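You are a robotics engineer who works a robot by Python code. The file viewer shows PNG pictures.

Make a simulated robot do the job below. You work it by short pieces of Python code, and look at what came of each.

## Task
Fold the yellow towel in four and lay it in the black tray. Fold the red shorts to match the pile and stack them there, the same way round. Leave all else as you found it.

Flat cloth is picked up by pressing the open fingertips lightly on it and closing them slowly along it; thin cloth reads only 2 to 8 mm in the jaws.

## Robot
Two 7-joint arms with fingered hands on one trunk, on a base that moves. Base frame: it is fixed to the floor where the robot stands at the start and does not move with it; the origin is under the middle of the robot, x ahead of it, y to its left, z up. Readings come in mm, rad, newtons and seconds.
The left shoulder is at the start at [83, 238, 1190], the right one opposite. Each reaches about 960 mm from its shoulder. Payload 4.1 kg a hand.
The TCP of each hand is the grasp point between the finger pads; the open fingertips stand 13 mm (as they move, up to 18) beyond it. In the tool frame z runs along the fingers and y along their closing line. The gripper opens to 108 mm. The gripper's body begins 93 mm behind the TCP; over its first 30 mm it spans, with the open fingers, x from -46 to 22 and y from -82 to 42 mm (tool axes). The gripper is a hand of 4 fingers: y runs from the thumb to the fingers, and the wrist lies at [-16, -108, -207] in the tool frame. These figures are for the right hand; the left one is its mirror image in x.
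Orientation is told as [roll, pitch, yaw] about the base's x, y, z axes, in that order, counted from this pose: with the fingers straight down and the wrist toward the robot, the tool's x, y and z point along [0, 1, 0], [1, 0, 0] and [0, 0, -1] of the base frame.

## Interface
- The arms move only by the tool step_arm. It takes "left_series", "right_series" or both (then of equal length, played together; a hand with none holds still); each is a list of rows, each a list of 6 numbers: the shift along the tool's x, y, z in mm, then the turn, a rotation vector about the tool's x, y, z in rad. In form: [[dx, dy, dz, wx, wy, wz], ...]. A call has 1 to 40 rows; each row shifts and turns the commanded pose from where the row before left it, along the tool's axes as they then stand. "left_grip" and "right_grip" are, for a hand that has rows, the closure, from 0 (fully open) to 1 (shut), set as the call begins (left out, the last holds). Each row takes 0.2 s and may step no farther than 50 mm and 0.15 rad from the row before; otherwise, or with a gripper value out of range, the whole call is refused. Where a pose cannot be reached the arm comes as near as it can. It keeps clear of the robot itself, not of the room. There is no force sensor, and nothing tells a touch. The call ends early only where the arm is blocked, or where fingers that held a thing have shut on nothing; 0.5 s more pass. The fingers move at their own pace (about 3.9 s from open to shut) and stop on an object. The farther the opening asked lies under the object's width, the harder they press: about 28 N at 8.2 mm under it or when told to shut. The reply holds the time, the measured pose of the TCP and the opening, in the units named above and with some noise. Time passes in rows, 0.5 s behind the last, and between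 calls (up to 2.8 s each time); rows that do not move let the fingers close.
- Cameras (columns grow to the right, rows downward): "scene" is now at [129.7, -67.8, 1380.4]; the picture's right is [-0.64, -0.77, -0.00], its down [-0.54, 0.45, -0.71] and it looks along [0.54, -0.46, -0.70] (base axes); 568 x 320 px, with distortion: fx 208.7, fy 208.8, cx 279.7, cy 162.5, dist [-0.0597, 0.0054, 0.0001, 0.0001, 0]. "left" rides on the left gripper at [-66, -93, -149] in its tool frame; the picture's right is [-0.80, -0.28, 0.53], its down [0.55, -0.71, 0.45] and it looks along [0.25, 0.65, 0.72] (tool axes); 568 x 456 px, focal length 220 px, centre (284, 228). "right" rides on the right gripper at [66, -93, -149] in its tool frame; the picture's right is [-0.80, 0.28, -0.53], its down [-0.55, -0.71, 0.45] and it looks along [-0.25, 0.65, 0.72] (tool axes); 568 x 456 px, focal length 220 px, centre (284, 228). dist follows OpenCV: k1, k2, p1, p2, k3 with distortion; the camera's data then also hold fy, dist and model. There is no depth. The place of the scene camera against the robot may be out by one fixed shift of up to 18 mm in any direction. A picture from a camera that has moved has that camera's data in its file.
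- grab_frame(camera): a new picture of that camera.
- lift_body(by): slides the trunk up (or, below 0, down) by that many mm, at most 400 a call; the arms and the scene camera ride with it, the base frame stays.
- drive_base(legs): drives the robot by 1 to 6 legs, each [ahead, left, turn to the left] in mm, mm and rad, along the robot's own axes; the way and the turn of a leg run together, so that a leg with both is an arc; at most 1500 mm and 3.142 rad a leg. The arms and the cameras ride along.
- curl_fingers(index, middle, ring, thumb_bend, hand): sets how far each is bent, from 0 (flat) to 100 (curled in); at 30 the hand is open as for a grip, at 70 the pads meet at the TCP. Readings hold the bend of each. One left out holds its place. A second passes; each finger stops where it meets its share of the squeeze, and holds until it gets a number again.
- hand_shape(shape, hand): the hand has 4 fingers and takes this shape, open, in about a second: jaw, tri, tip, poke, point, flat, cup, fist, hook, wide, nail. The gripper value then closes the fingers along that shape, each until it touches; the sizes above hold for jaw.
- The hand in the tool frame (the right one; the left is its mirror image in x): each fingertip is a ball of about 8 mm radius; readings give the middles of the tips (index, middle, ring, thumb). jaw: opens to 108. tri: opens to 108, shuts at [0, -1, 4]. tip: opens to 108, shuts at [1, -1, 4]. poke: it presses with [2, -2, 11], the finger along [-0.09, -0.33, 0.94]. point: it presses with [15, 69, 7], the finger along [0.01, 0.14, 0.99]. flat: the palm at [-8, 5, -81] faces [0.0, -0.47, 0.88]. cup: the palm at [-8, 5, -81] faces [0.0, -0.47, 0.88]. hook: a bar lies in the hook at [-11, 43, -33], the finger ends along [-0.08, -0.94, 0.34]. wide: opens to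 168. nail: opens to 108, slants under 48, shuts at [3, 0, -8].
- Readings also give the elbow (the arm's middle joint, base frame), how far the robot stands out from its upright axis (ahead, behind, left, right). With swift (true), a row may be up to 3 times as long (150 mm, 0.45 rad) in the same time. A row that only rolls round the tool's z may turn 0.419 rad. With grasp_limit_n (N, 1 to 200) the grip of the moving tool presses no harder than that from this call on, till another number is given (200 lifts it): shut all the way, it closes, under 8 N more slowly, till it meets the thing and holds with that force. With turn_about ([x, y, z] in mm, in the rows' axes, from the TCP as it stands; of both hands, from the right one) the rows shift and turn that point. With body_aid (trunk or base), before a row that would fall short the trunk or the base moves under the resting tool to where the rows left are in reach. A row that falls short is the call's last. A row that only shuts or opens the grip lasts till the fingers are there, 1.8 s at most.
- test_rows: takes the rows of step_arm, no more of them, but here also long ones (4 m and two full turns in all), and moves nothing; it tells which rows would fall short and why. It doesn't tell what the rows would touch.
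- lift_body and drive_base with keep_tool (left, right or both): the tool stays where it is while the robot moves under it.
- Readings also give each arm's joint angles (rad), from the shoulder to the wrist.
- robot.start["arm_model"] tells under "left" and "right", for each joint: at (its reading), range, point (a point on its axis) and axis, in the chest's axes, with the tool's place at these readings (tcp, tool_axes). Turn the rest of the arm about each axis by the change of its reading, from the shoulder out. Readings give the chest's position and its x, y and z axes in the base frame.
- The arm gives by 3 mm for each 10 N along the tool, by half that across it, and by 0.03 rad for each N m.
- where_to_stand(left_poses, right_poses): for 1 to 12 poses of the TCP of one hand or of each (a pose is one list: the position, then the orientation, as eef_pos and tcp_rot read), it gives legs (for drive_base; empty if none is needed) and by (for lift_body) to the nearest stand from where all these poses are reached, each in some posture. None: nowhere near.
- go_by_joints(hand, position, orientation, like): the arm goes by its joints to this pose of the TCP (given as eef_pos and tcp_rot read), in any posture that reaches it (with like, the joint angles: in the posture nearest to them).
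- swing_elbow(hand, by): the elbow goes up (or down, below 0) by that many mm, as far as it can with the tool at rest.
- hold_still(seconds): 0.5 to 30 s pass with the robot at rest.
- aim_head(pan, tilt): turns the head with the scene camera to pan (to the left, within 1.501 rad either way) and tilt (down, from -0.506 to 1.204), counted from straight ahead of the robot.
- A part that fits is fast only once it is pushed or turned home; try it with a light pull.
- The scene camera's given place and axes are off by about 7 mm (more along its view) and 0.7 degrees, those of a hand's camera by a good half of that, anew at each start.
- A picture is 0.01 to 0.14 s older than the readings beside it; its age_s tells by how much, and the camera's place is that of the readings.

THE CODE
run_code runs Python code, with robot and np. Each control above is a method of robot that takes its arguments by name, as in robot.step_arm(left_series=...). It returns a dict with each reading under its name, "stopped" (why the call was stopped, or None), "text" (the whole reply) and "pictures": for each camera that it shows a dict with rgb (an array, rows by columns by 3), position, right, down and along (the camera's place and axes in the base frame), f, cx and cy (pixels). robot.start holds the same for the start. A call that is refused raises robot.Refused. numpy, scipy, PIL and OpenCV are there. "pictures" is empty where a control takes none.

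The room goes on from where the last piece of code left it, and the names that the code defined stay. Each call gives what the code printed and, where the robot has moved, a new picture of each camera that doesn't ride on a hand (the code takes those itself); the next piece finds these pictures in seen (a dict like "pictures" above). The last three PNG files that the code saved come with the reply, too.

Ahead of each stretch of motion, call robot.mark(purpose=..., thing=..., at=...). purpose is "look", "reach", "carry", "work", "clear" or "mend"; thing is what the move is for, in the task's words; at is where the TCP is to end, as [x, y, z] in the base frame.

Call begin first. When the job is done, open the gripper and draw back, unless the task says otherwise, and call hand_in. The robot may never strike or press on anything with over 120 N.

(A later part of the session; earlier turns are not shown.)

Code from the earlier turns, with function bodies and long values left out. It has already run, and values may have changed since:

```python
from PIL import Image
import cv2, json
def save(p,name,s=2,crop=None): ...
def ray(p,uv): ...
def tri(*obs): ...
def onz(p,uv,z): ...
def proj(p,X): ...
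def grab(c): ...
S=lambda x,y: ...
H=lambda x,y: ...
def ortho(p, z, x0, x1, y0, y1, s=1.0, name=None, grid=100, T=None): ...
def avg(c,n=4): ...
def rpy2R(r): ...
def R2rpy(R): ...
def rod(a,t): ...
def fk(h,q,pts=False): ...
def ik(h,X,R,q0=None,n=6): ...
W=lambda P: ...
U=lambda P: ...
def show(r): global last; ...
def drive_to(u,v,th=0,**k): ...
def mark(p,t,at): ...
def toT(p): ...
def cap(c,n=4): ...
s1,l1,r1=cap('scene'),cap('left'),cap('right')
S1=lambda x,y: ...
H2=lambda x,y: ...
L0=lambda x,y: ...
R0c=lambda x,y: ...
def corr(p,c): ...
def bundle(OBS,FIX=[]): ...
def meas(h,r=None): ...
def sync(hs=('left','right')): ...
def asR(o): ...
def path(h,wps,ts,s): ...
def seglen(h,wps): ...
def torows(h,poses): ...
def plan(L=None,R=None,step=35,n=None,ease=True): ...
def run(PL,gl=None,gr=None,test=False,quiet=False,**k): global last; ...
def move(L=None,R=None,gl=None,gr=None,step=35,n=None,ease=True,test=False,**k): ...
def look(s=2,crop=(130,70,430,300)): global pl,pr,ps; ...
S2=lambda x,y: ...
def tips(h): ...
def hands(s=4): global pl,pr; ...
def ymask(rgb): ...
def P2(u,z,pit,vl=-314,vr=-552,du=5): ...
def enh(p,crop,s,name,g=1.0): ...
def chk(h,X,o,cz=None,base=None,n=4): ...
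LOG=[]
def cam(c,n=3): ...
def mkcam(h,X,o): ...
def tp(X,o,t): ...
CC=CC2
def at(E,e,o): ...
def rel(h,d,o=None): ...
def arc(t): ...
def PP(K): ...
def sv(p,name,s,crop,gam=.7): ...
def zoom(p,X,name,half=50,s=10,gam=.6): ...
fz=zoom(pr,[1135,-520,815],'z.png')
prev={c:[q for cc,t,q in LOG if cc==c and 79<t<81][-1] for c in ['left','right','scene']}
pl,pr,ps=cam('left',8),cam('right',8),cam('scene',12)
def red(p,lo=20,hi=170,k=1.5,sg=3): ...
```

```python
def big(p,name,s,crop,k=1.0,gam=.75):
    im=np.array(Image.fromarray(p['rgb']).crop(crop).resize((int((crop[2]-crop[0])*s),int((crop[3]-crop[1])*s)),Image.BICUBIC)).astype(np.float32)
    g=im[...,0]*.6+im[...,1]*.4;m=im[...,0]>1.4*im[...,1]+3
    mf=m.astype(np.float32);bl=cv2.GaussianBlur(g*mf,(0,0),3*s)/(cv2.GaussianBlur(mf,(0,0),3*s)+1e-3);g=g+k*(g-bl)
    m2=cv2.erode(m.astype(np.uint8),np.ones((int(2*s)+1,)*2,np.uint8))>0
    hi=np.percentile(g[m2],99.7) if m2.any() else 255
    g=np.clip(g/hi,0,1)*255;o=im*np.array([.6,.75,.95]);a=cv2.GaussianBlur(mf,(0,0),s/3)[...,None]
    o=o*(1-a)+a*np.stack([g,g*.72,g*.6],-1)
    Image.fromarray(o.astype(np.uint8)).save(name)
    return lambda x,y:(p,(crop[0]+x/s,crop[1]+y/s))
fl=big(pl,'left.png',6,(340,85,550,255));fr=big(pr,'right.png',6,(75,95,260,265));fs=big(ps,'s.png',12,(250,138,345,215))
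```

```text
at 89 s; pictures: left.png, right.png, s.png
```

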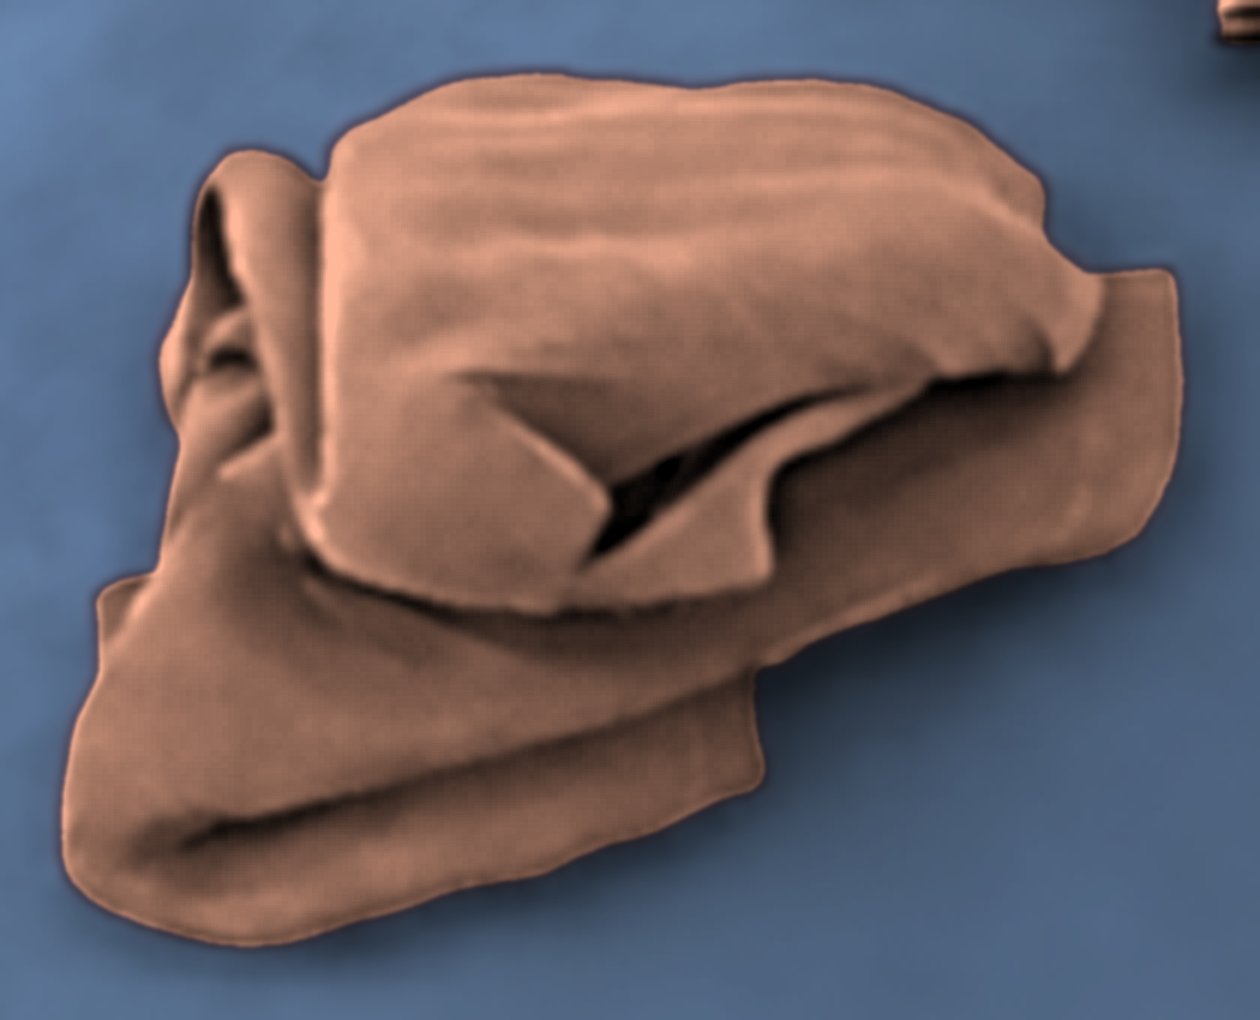

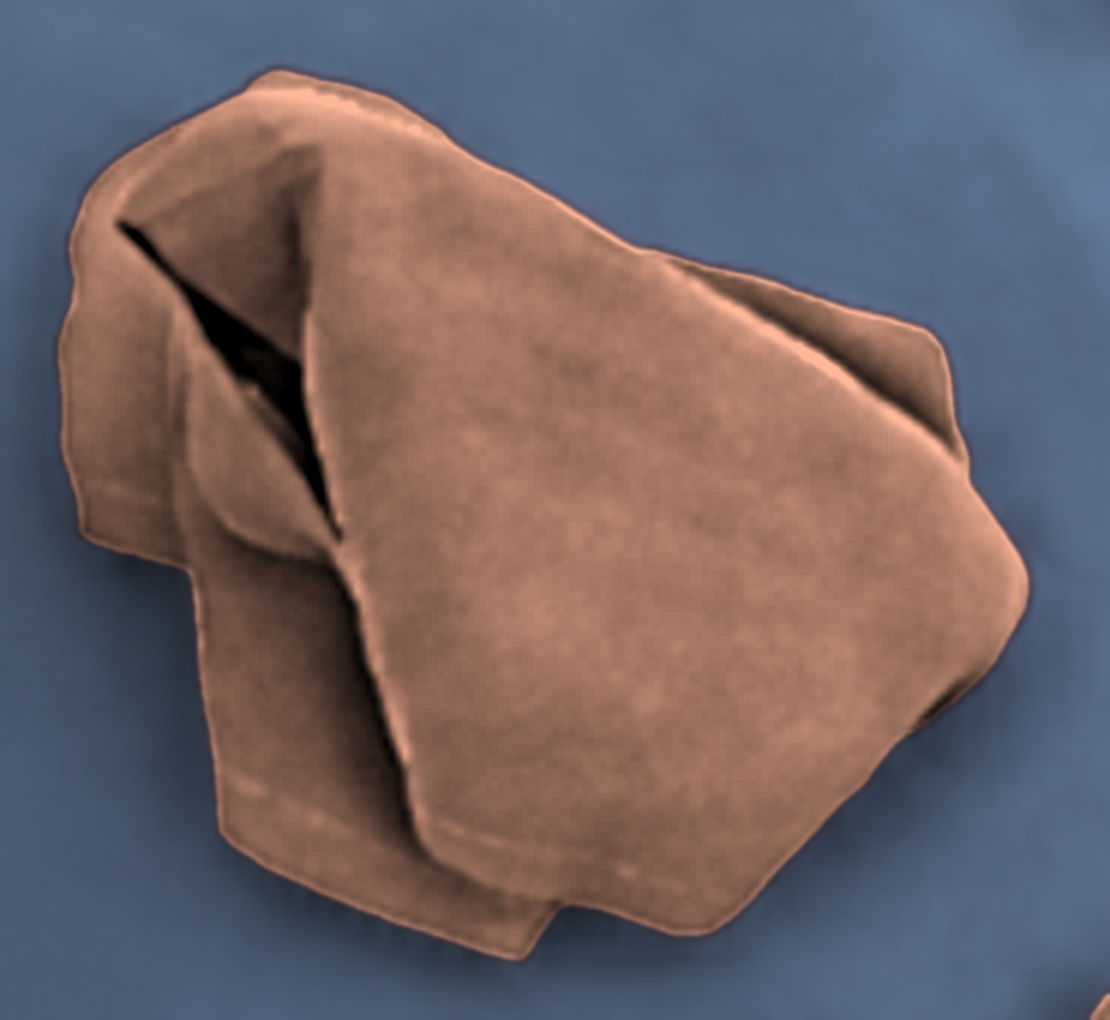

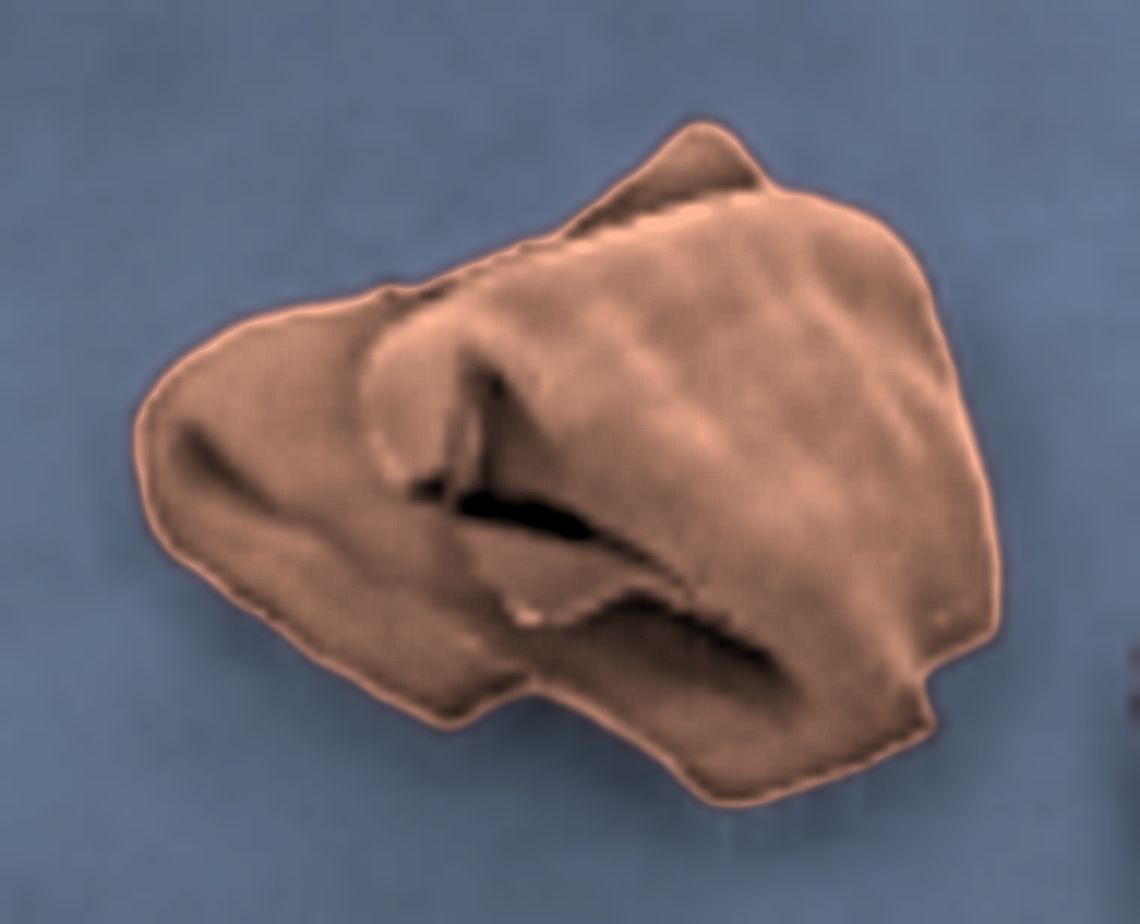

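```python
HC=np.array([880,-960,840.])
cand=[]
for i,(c,t,q) in enumerate(LOG):
    uv=proj(q,HC);d=np.linalg.norm(q['position']-HC)
    if c!='scene' and 0<uv[0]<568 and 0<uv[1]<456: print(i,c,t,uv.round(),round(d),q['position'].round())
def bigat(p,X,name,half,s=None,k=1.):
    u,v=proj(p,np.array(X,float));s=s or round(560/half);c=(int(u-half),int(v-half),int(u+half),int(v+half));return big(p,name,s,c,k)
fa=bigat(corr(r1,CC['r']),HC,'a.png',65)
i50=[i for i,(c,t,q) in enumerate(LOG) if c=='left' and 50<t<51][0]
fb=bigat(LOG[i50][2],HC,'b.png',60)
i47=[i for i,(c,t,q) in enumerate(LOG) if c=='left' and 46<t<48][-1]
fc=big(LOG[i47][2],'c.png',7,(0,0,150,140))
```

```text
1 left 44.5 [21.  2.] 525 [ 703. -502. 1025.]
4 left 47.2 [42. 20.] 520 [ 703. -515. 1042.]
6 left 47.2 [42. 20.] 520 [ 703. -515. 1042.]
9 left 50.4 [187. 156.] 506 [ 697. -513.  991.]
12 left 54.7 [189. 162.] 677 [ 717. -312.  947.]
13 right 54.7 [443. 302.] 601 [ 468. -560. 1016.]
15 left 57.2 [205. 177.] 686 [ 720. -299.  933.]
16 right 57.2 [443. 302.] 600 [ 468. -560. 1016.]
19 right 60.9 [450. 328.] 573 [ 524. -550. 1022.]
22 right 63.0 [539. 358.] 674 [ 475. -434.  956.]
25 right 65.9 [532. 367.] 675 [ 470. -434.  941.]
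45 left 89.1 [418. 158.] 417 [ 712. -736. 1149.]
46 right 89.1 [166. 168.] 427 [  699. -1137.  1184.]
47 left 89.1 [418. 158.] 417 [ 712. -736. 1149.]
48 right 89.1 [166. 168.] 427 [  699. -1137.  1184.]
at 89 s; pictures: a.png, b.png, c.png
```

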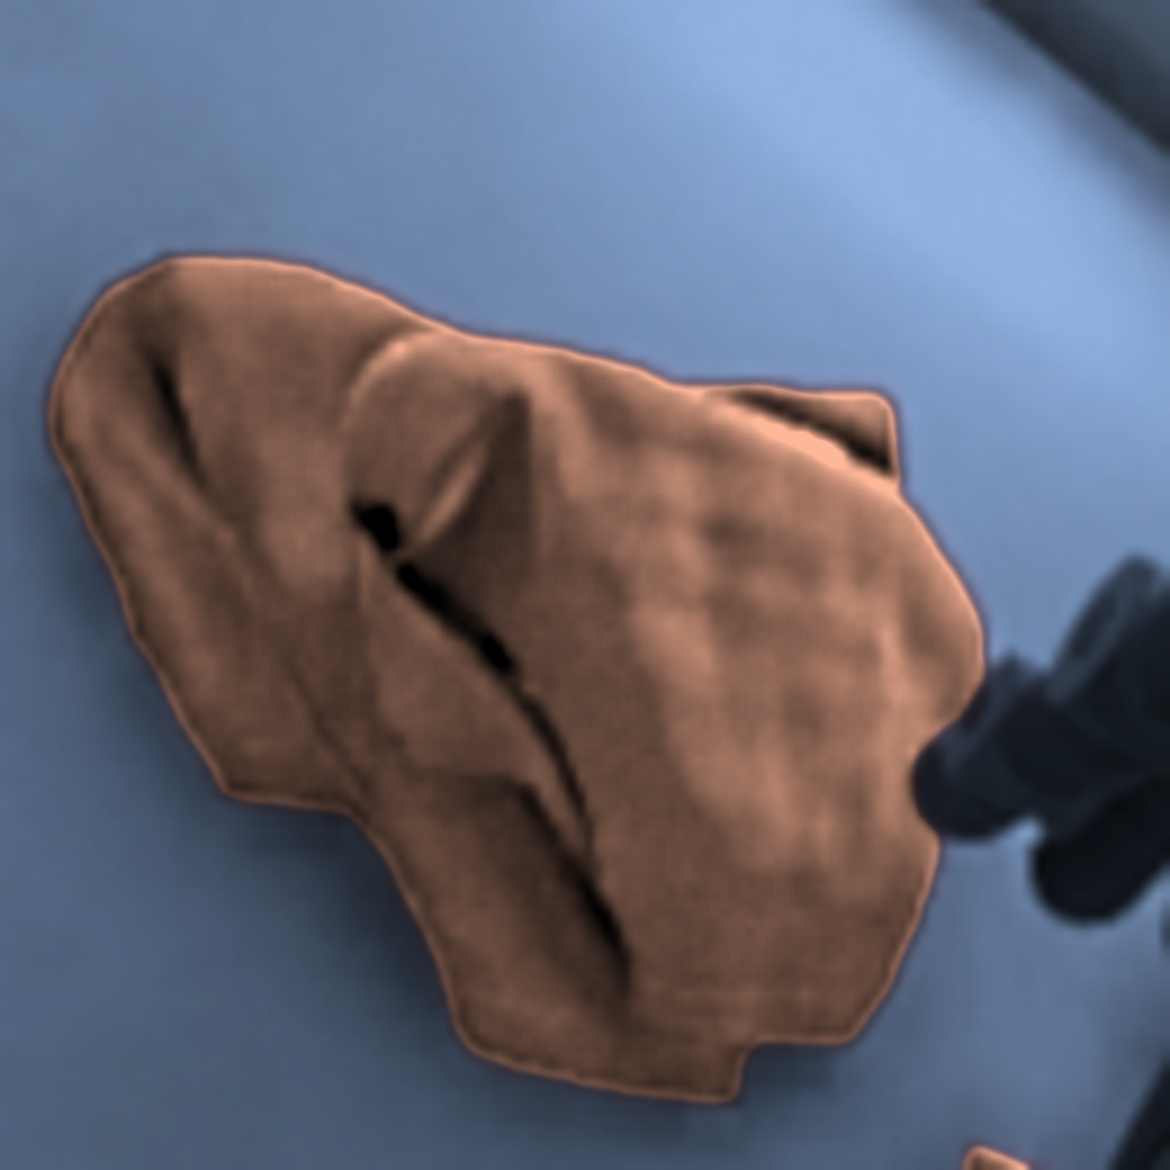

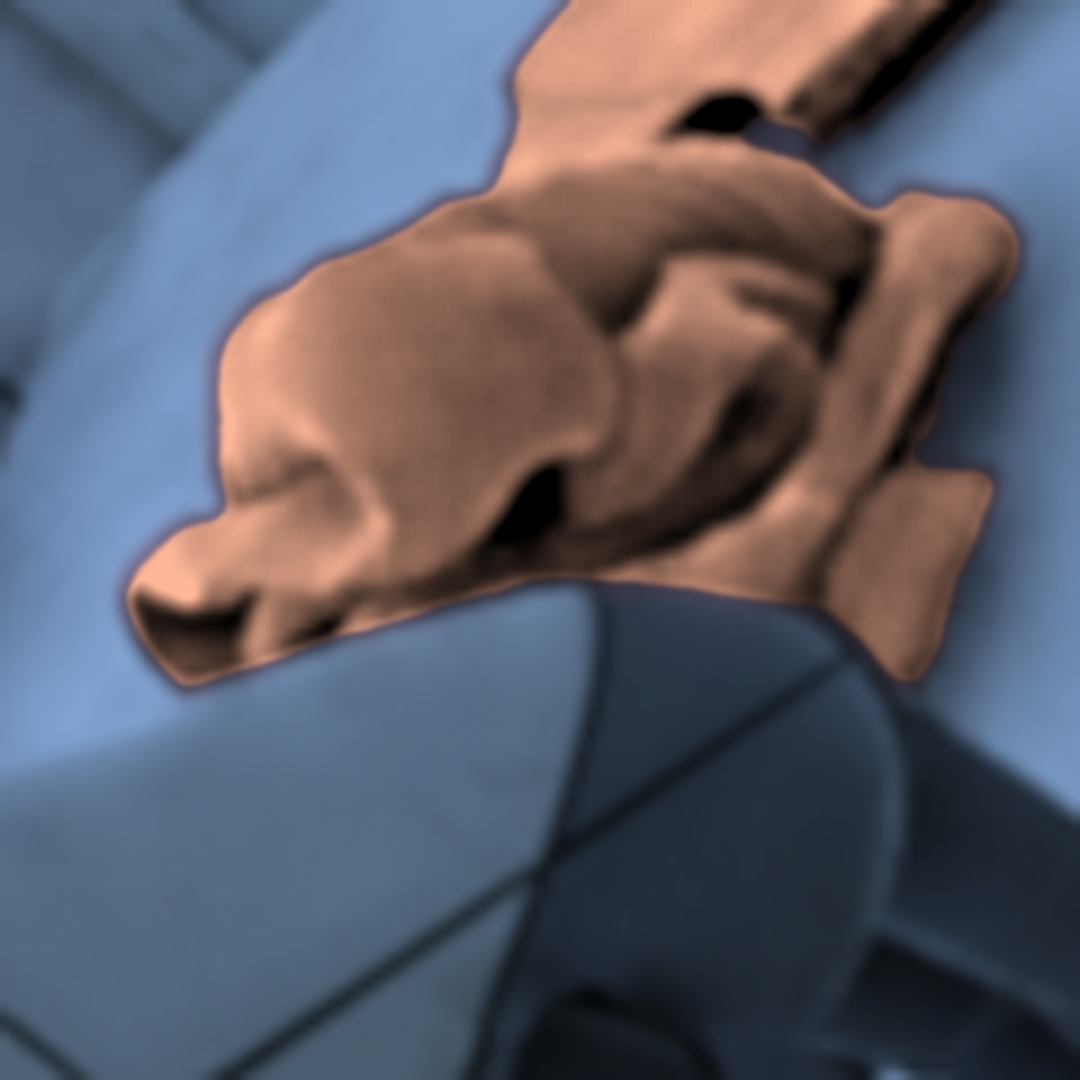

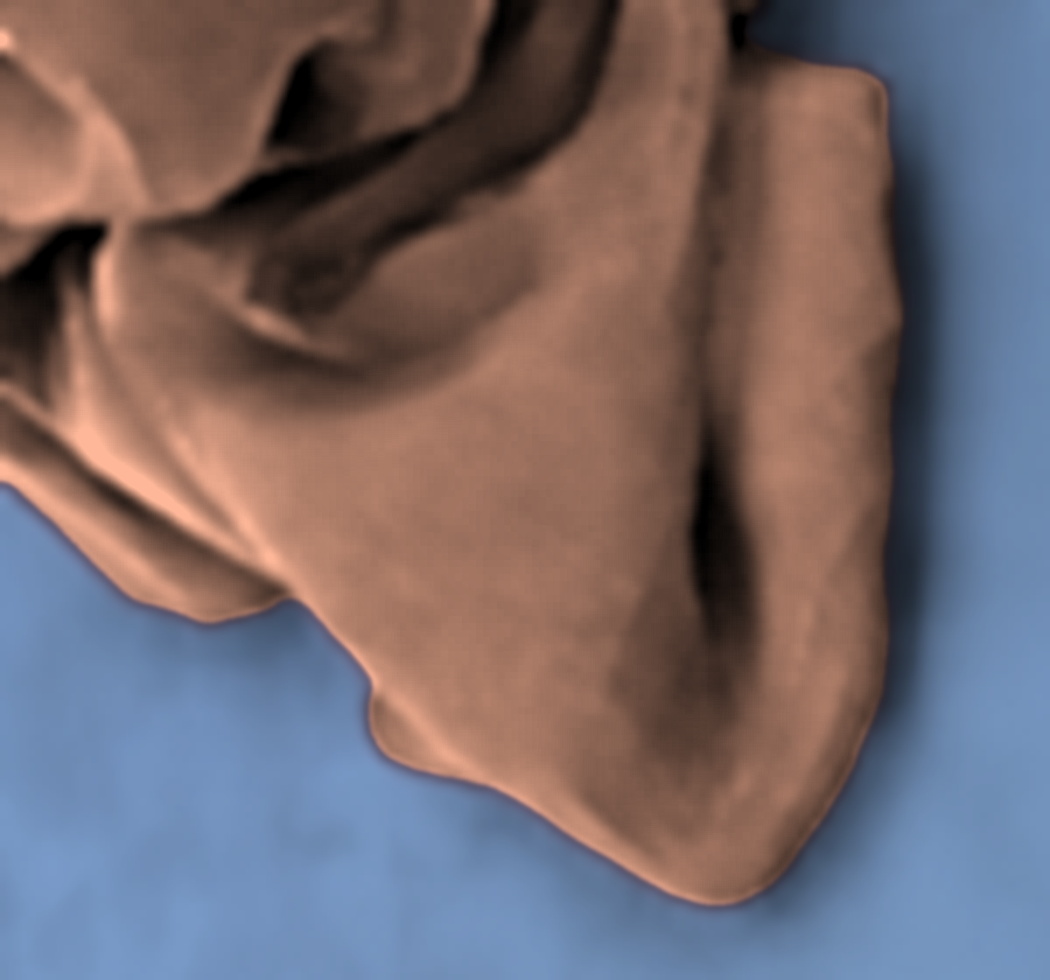

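```python
print('a',tri(fl(763,785),fr(82,538),fs(450,728),fa(226,793),fc(885,75)))
print('b right',tri(fl(1172,270),fr(522,960),fs(935,728),fa(736,1100)))
print('b left',tri(fl(1135,540),fr(222,835),fs(715,802),fa(468,1045)))
print('dimple tip',tri(fl(610,500),fr(125,222),fs(452,500),fa(410,550)))
print('dimple apex',tri(fl(460,378),fr(318,150),fs(478,345),fa(522,390)))
print('lower tip',tri(fl(772,578),fr(230,530),fs(525,620)))
ortho(red(pl,k=.5),808,720,960,-1080,-790,4,'left.png',20);ortho(red(pr,k=.5),808,720,960,-1080,-790,4,'right.png',20);ortho(red(ps,k=.5),808,720,960,-1080,-790,4,'s.png',20);
```

```text
a (array([ 786.3, -915. ,  805.4]), [0.8, 0.8, 2.6, 1.8, 2.1])
b right (array([  786.5, -1065.1,   808.7]), [0.8, 0.7, 0.9, 1.0])
b left (array([ 761. , -996.3,  805.7]), [0.9, 1.8, 2.0, 1.0])
dimple tip (array([ 813.6, -914.4,  894.4]), [4.3, 5.0, 2.9, 5.7])
dimple apex (array([ 850.1, -920.3,  914.3]), [1.0, 0.3, 2.1, 1.2])
lower tip (array([ 804.4, -942.9,  836.8]), [2.3, 3.3, 5.0])
at 89 s; pictures: left.png, right.png, s.png
```

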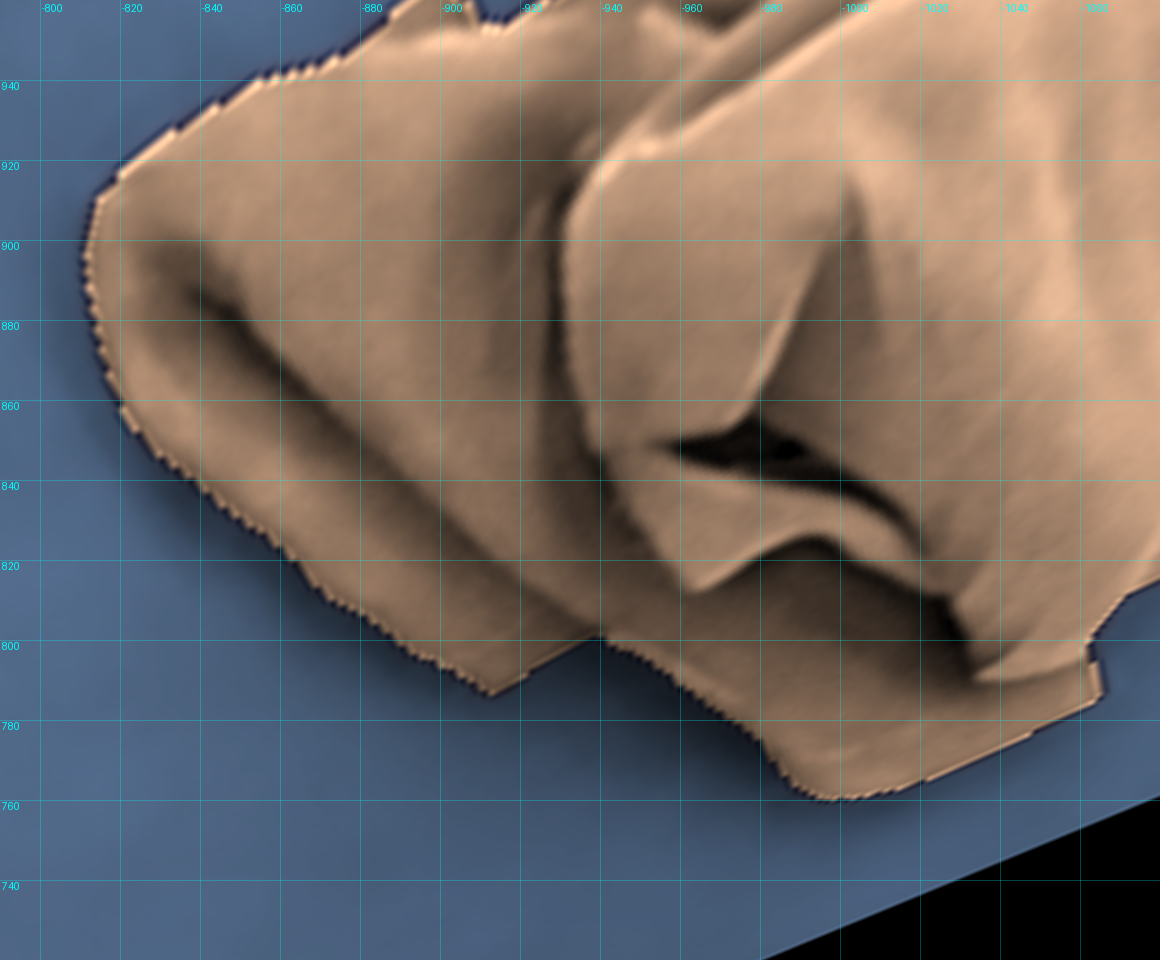

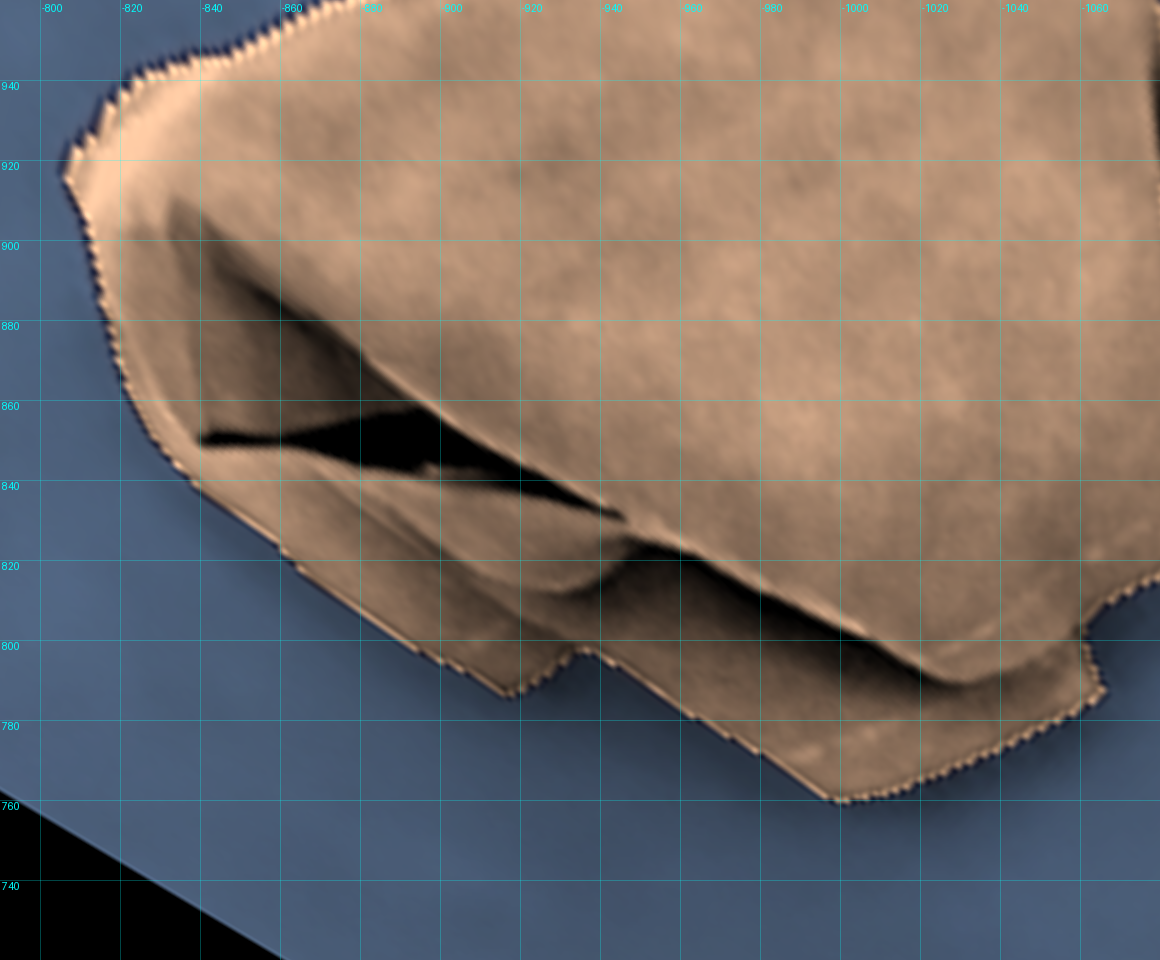

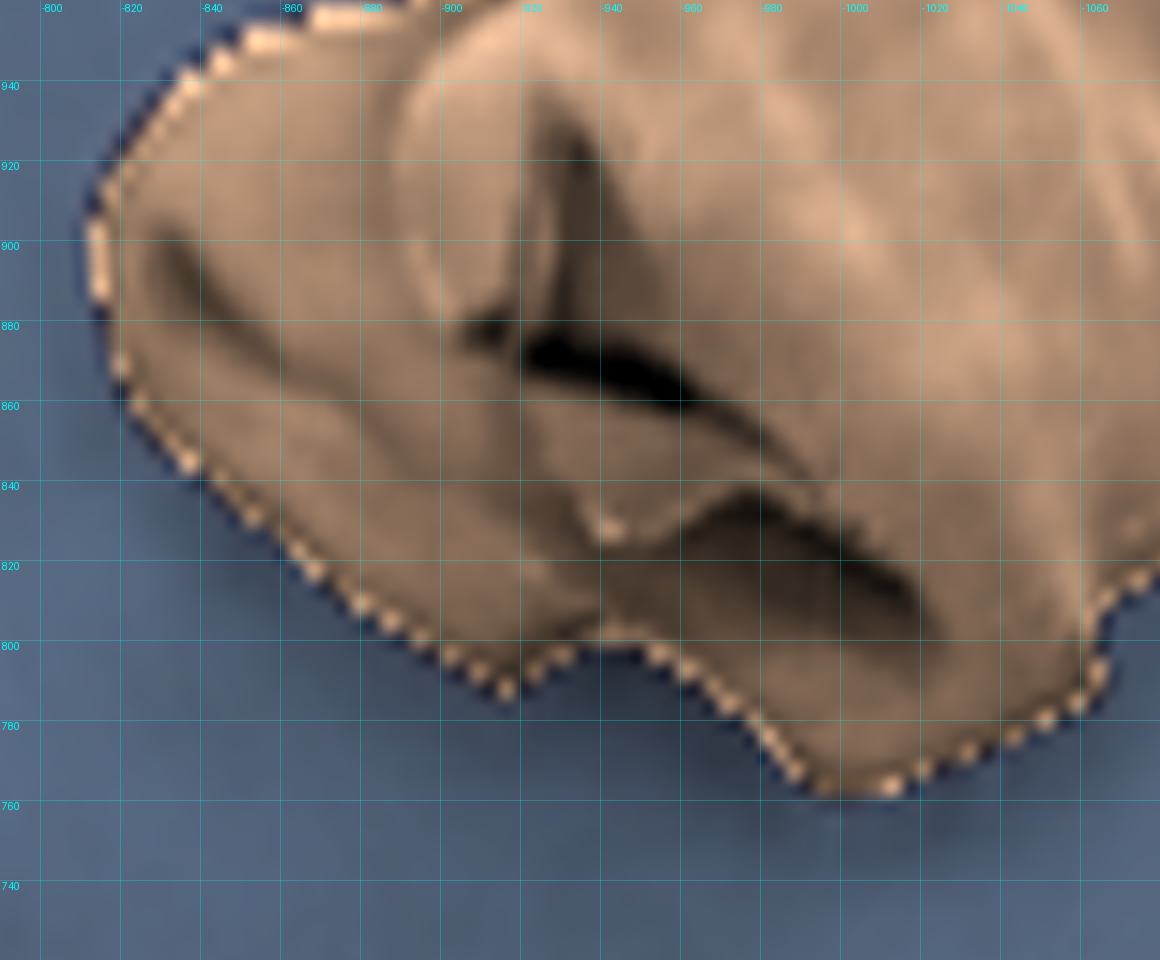

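```python
for o in [[-.12,0,.98],[.3,0,-2.16],[-.12,0,.8]]:
    chk('left',[808,-902,812],o)
    move(L=[([790,-880,930],o),([808,-902,812],o)],test=True)
    R=rpy2R(o);print('tips',(np.array([[-9,35,4],[10,35,4],[28,35,0],[4,-35,3],[-25,40,-85],[51,40,-85]])@R.T+[808,-902,812]).round())
```

```text
left [808, -902, 812] [-0.12  0.    0.98] 0.0 [ 0.43 -0.16 -0.82  1.36 -0.46 -1.84  1.85] elb [ 484. -733.  951.] wr [ 714. -969. 1016.]
every row is in reach
left fingertips at the last pose, as now bent (base frame): [[750.0, -947.0, 809.0], [735.0, -936.0, 807.0], [721.0, -923.0, 808.0], [673.0, -1015.0, 809.0]]
tips [[ 835. -878.  809.]
 [ 820. -868.  807.]
 [ 804. -857.  809.]
 [ 786. -929.  809.]
 [ 842. -877.  899.]
 [ 780. -835.  890.]]
left [808, -902, 812] [ 0.3   0.   -2.16] 0.0 [ 0.85  0.51 -1.14  1.63  1.44 -0.96 -1.24] elb [ 628. -515. 1078.] wr [ 830. -787. 1014.]
every row is in reach
left fingertips at the last pose, as now bent (base frame): [[672.0, -1015.0, 805.0], [686.0, -1025.0, 811.0], [698.0, -1036.0, 820.0], [747.0, -945.0, 812.0]]
tips [[ 782. -927.  806.]
 [ 797. -937.  811.]
 [ 811. -946.  820.]
 [ 831. -876.  810.]
 [ 745. -908.  886.]
 [ 805. -948.  908.]]
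left [808, -902, 812] [-0.12  0.    0.8 ] 0.0 [ 0.41 -0.1  -0.87  1.45 -0.41 -1.77  1.72] elb [ 483. -708.  944.] wr [ 703. -951. 1016.]
every row is in reach
left fingertips at the last pose, as now bent (base frame): [[755.0, -955.0, 809.0], [743.0, -942.0, 807.0], [731.0, -926.0, 808.0], [667.0, -1009.0, 809.0]]
tips [[ 839. -883.  809.]
 [ 826. -870.  807.]
 [ 812. -858.  809.]
 [ 781. -925.  809.]
 [ 846. -884.  899.]
 [ 792. -831.  890.]]
at 89 s; pictures: scene
```

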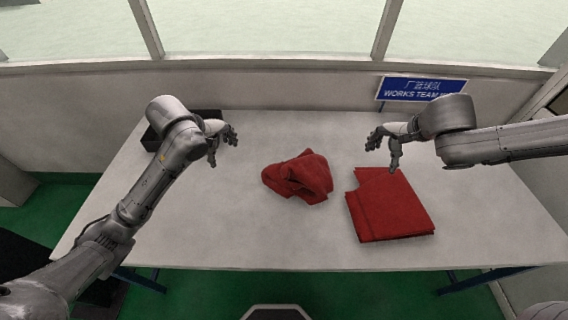

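```python
o=[-.12,0,.88]
mark('reach','red shorts',[808,-902,811])
r=move(L=[([785,-850,915],[-.12,0,.6]),([796,-890,850],o),([808,-902,828],o),([808,-902,811],o)],gl=.55,step=38)
print(tips('left'));look(crop=(150,70,480,300))
```

```text
stopped None t 92.4 base [ 243.7 -877. ] 0.003 chest [ 248.5 -877.2 1285.5]
left [ 808.  -901.6  814.2] [-0.126 -0.004  0.884] w 49.2 bend [52.0, 53.0, 52.0, 51.0] q [ 0.52 -0.02 -1.    1.46 -0.23 -1.87  1.94] elb [ 515.3 -685.   959. ]
right [  796.1 -1180.3  1021.4] [-0.002  0.098  0.269] w 88.2 bend [38.0, 38.0, 38.0, 37.0] q [ 1.7   1.48 -2.19  2.3   0.7  -0.64  1.35] elb [  513.2 -1432.3  1415. ]
  err left [-0.   0.4  3.2] [-0.001 -0.007  0.004] w 49.2 [52.0, 53.0, 52.0, 51.0]
[[ 835.6 -882.8  812. ]
 [ 821.  -872.2  808.8]
 [ 807.3 -857.8  810.7]
 [ 784.8 -924.8  810.5]]
at 93 s; pictures: scene, s.png, left.png, right.png
```

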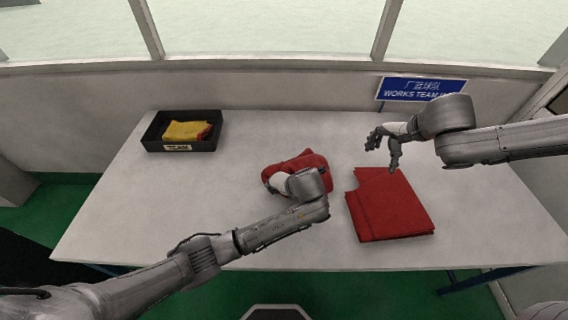

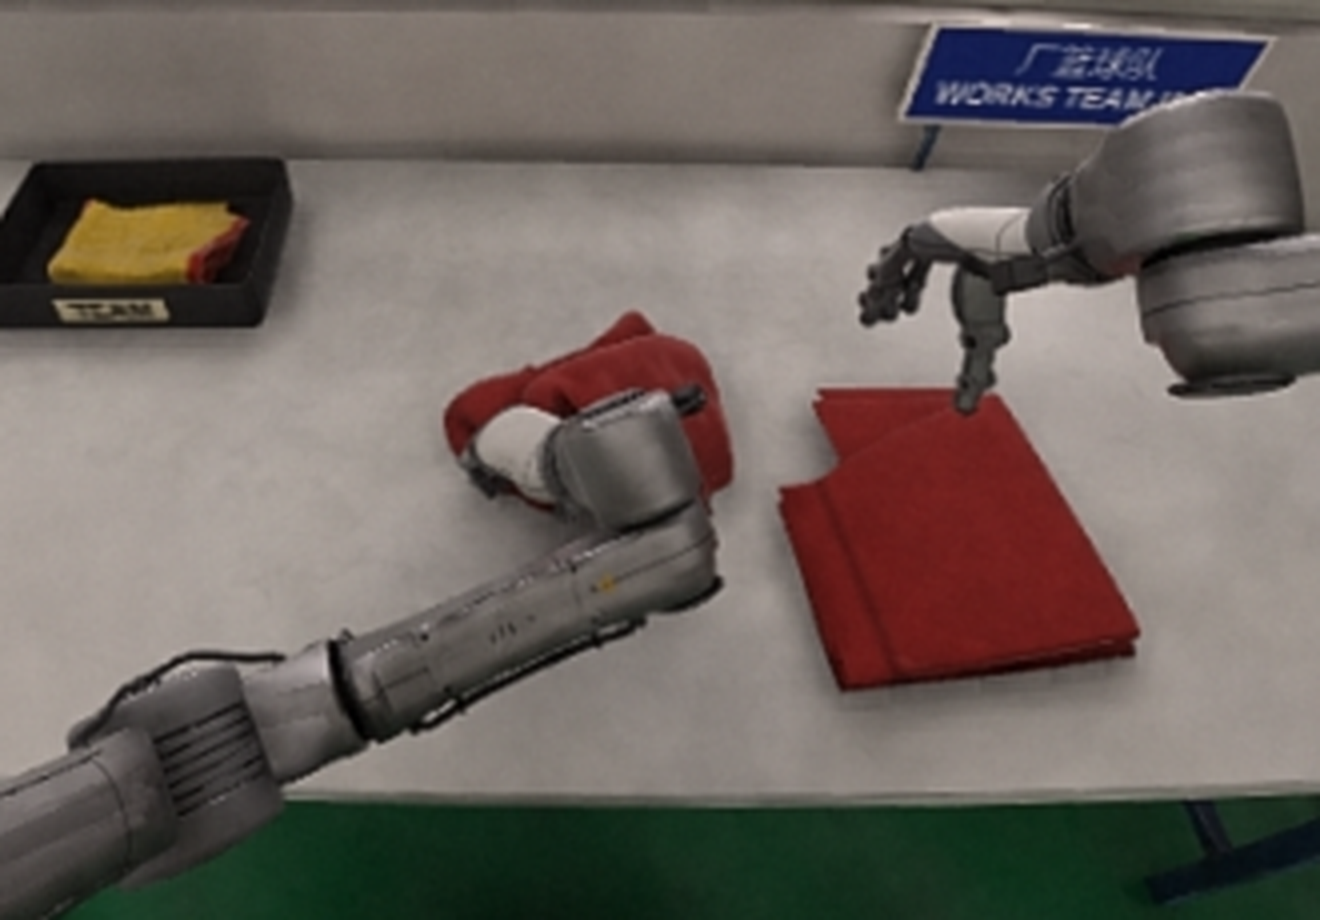

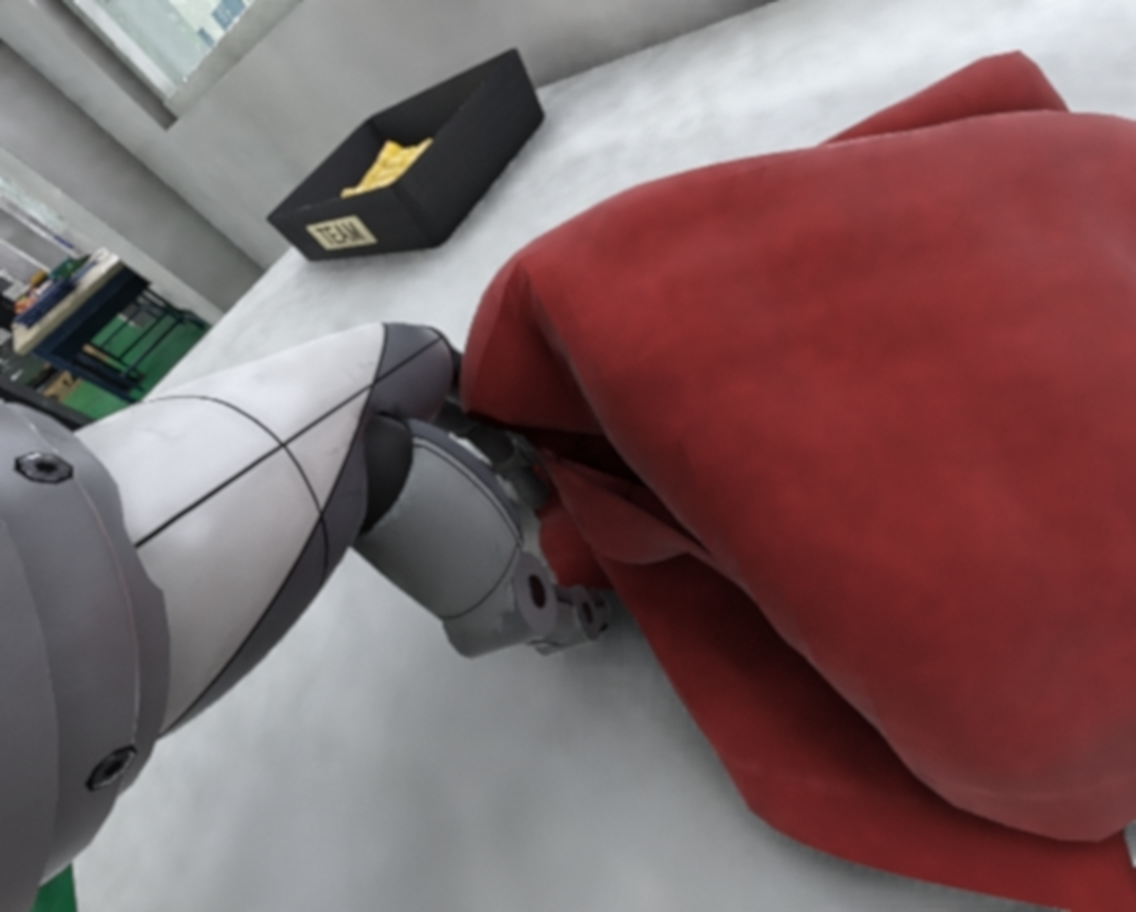

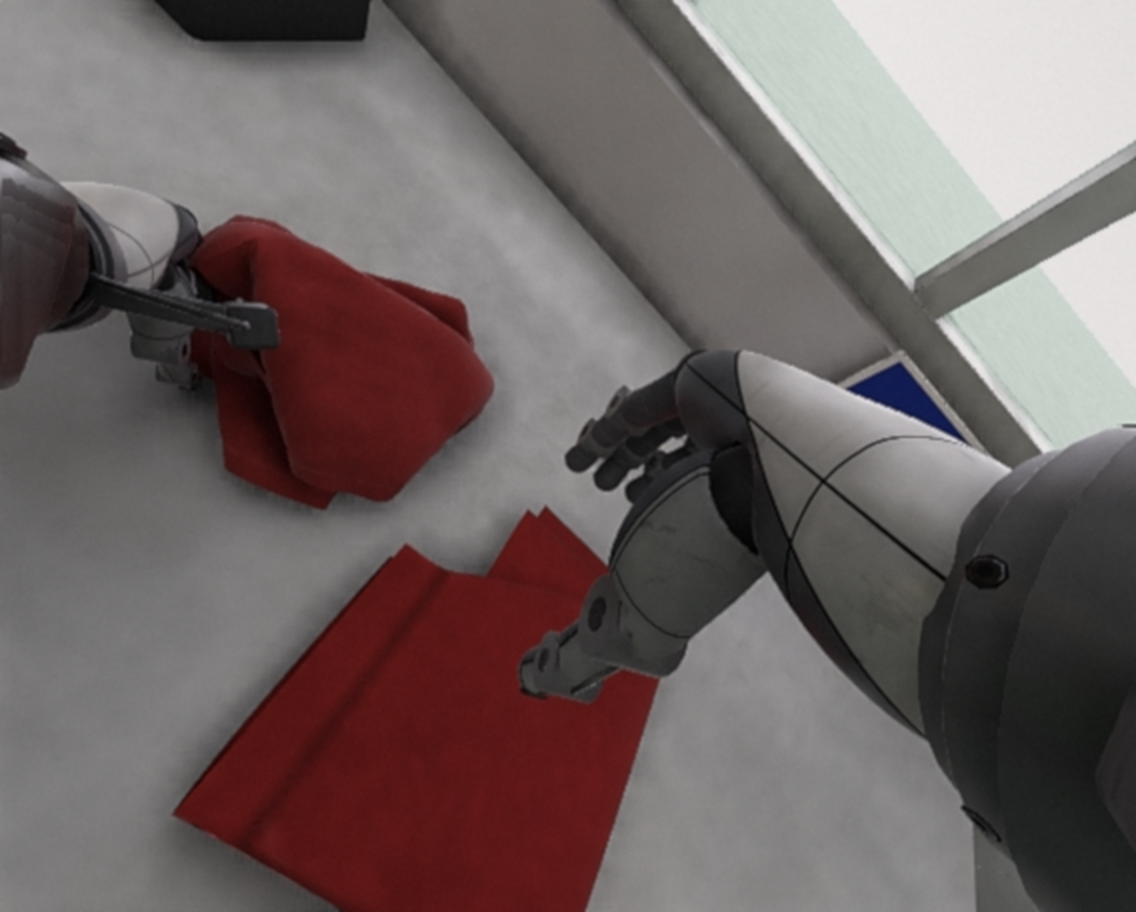

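```python
PL=plan(L=[([808,-902,809.5],[-.06,0,.88])],n=2)
for h in PL: PL[h]+= [PL[h][-1]]*8
r=run(PL,gl=1,quiet=True)
print(tips('left'))
mark('work','red shorts',[830,-800,1400])
r=move(L=[([790,-875,860],[0,-.1,.7]),([785,-830,980],[0,-.35,.1])],step=30)
look(crop=(150,70,480,300))
```

```text
err left [1.3 0.9 5.5] [ 0.002 -0.012  0.001] w 0.3 [67.0, 68.0, 72.0, 70.0]
[[ 823.8 -898.7  810.2]
 [ 809.1 -887.2  810.2]
 [ 788.2 -883.9  812.3]
 [ 803.4 -910.3  811.3]]
stopped None t 98.4 base [ 243.7 -877. ] 0.003 chest [ 250.  -876.5 1285.7]
left [ 785.2 -829.3  980.3] [ 0.    -0.351  0.102] w 0.0 bend [66.0, 70.0, 71.0, 70.0] q [ 0.61  0.42 -1.16  2.19 -0.28 -1.83  1.35] elb [ 555. -527. 1001.]
right [  797.2 -1180.4  1020.7] [0.    0.1   0.268] w 88.2 bend [38.0, 38.0, 38.0, 37.0] q [ 1.7   1.48 -2.19  2.3   0.7  -0.64  1.35] elb [  513.2 -1432.3  1415. ]
  err left [0.2 0.7 0.3] [ 0.    -0.001  0.001] w 0.0 [66.0, 70.0, 71.0, 70.0]
at 98 s; pictures: scene, s.png, left.png, right.png
```

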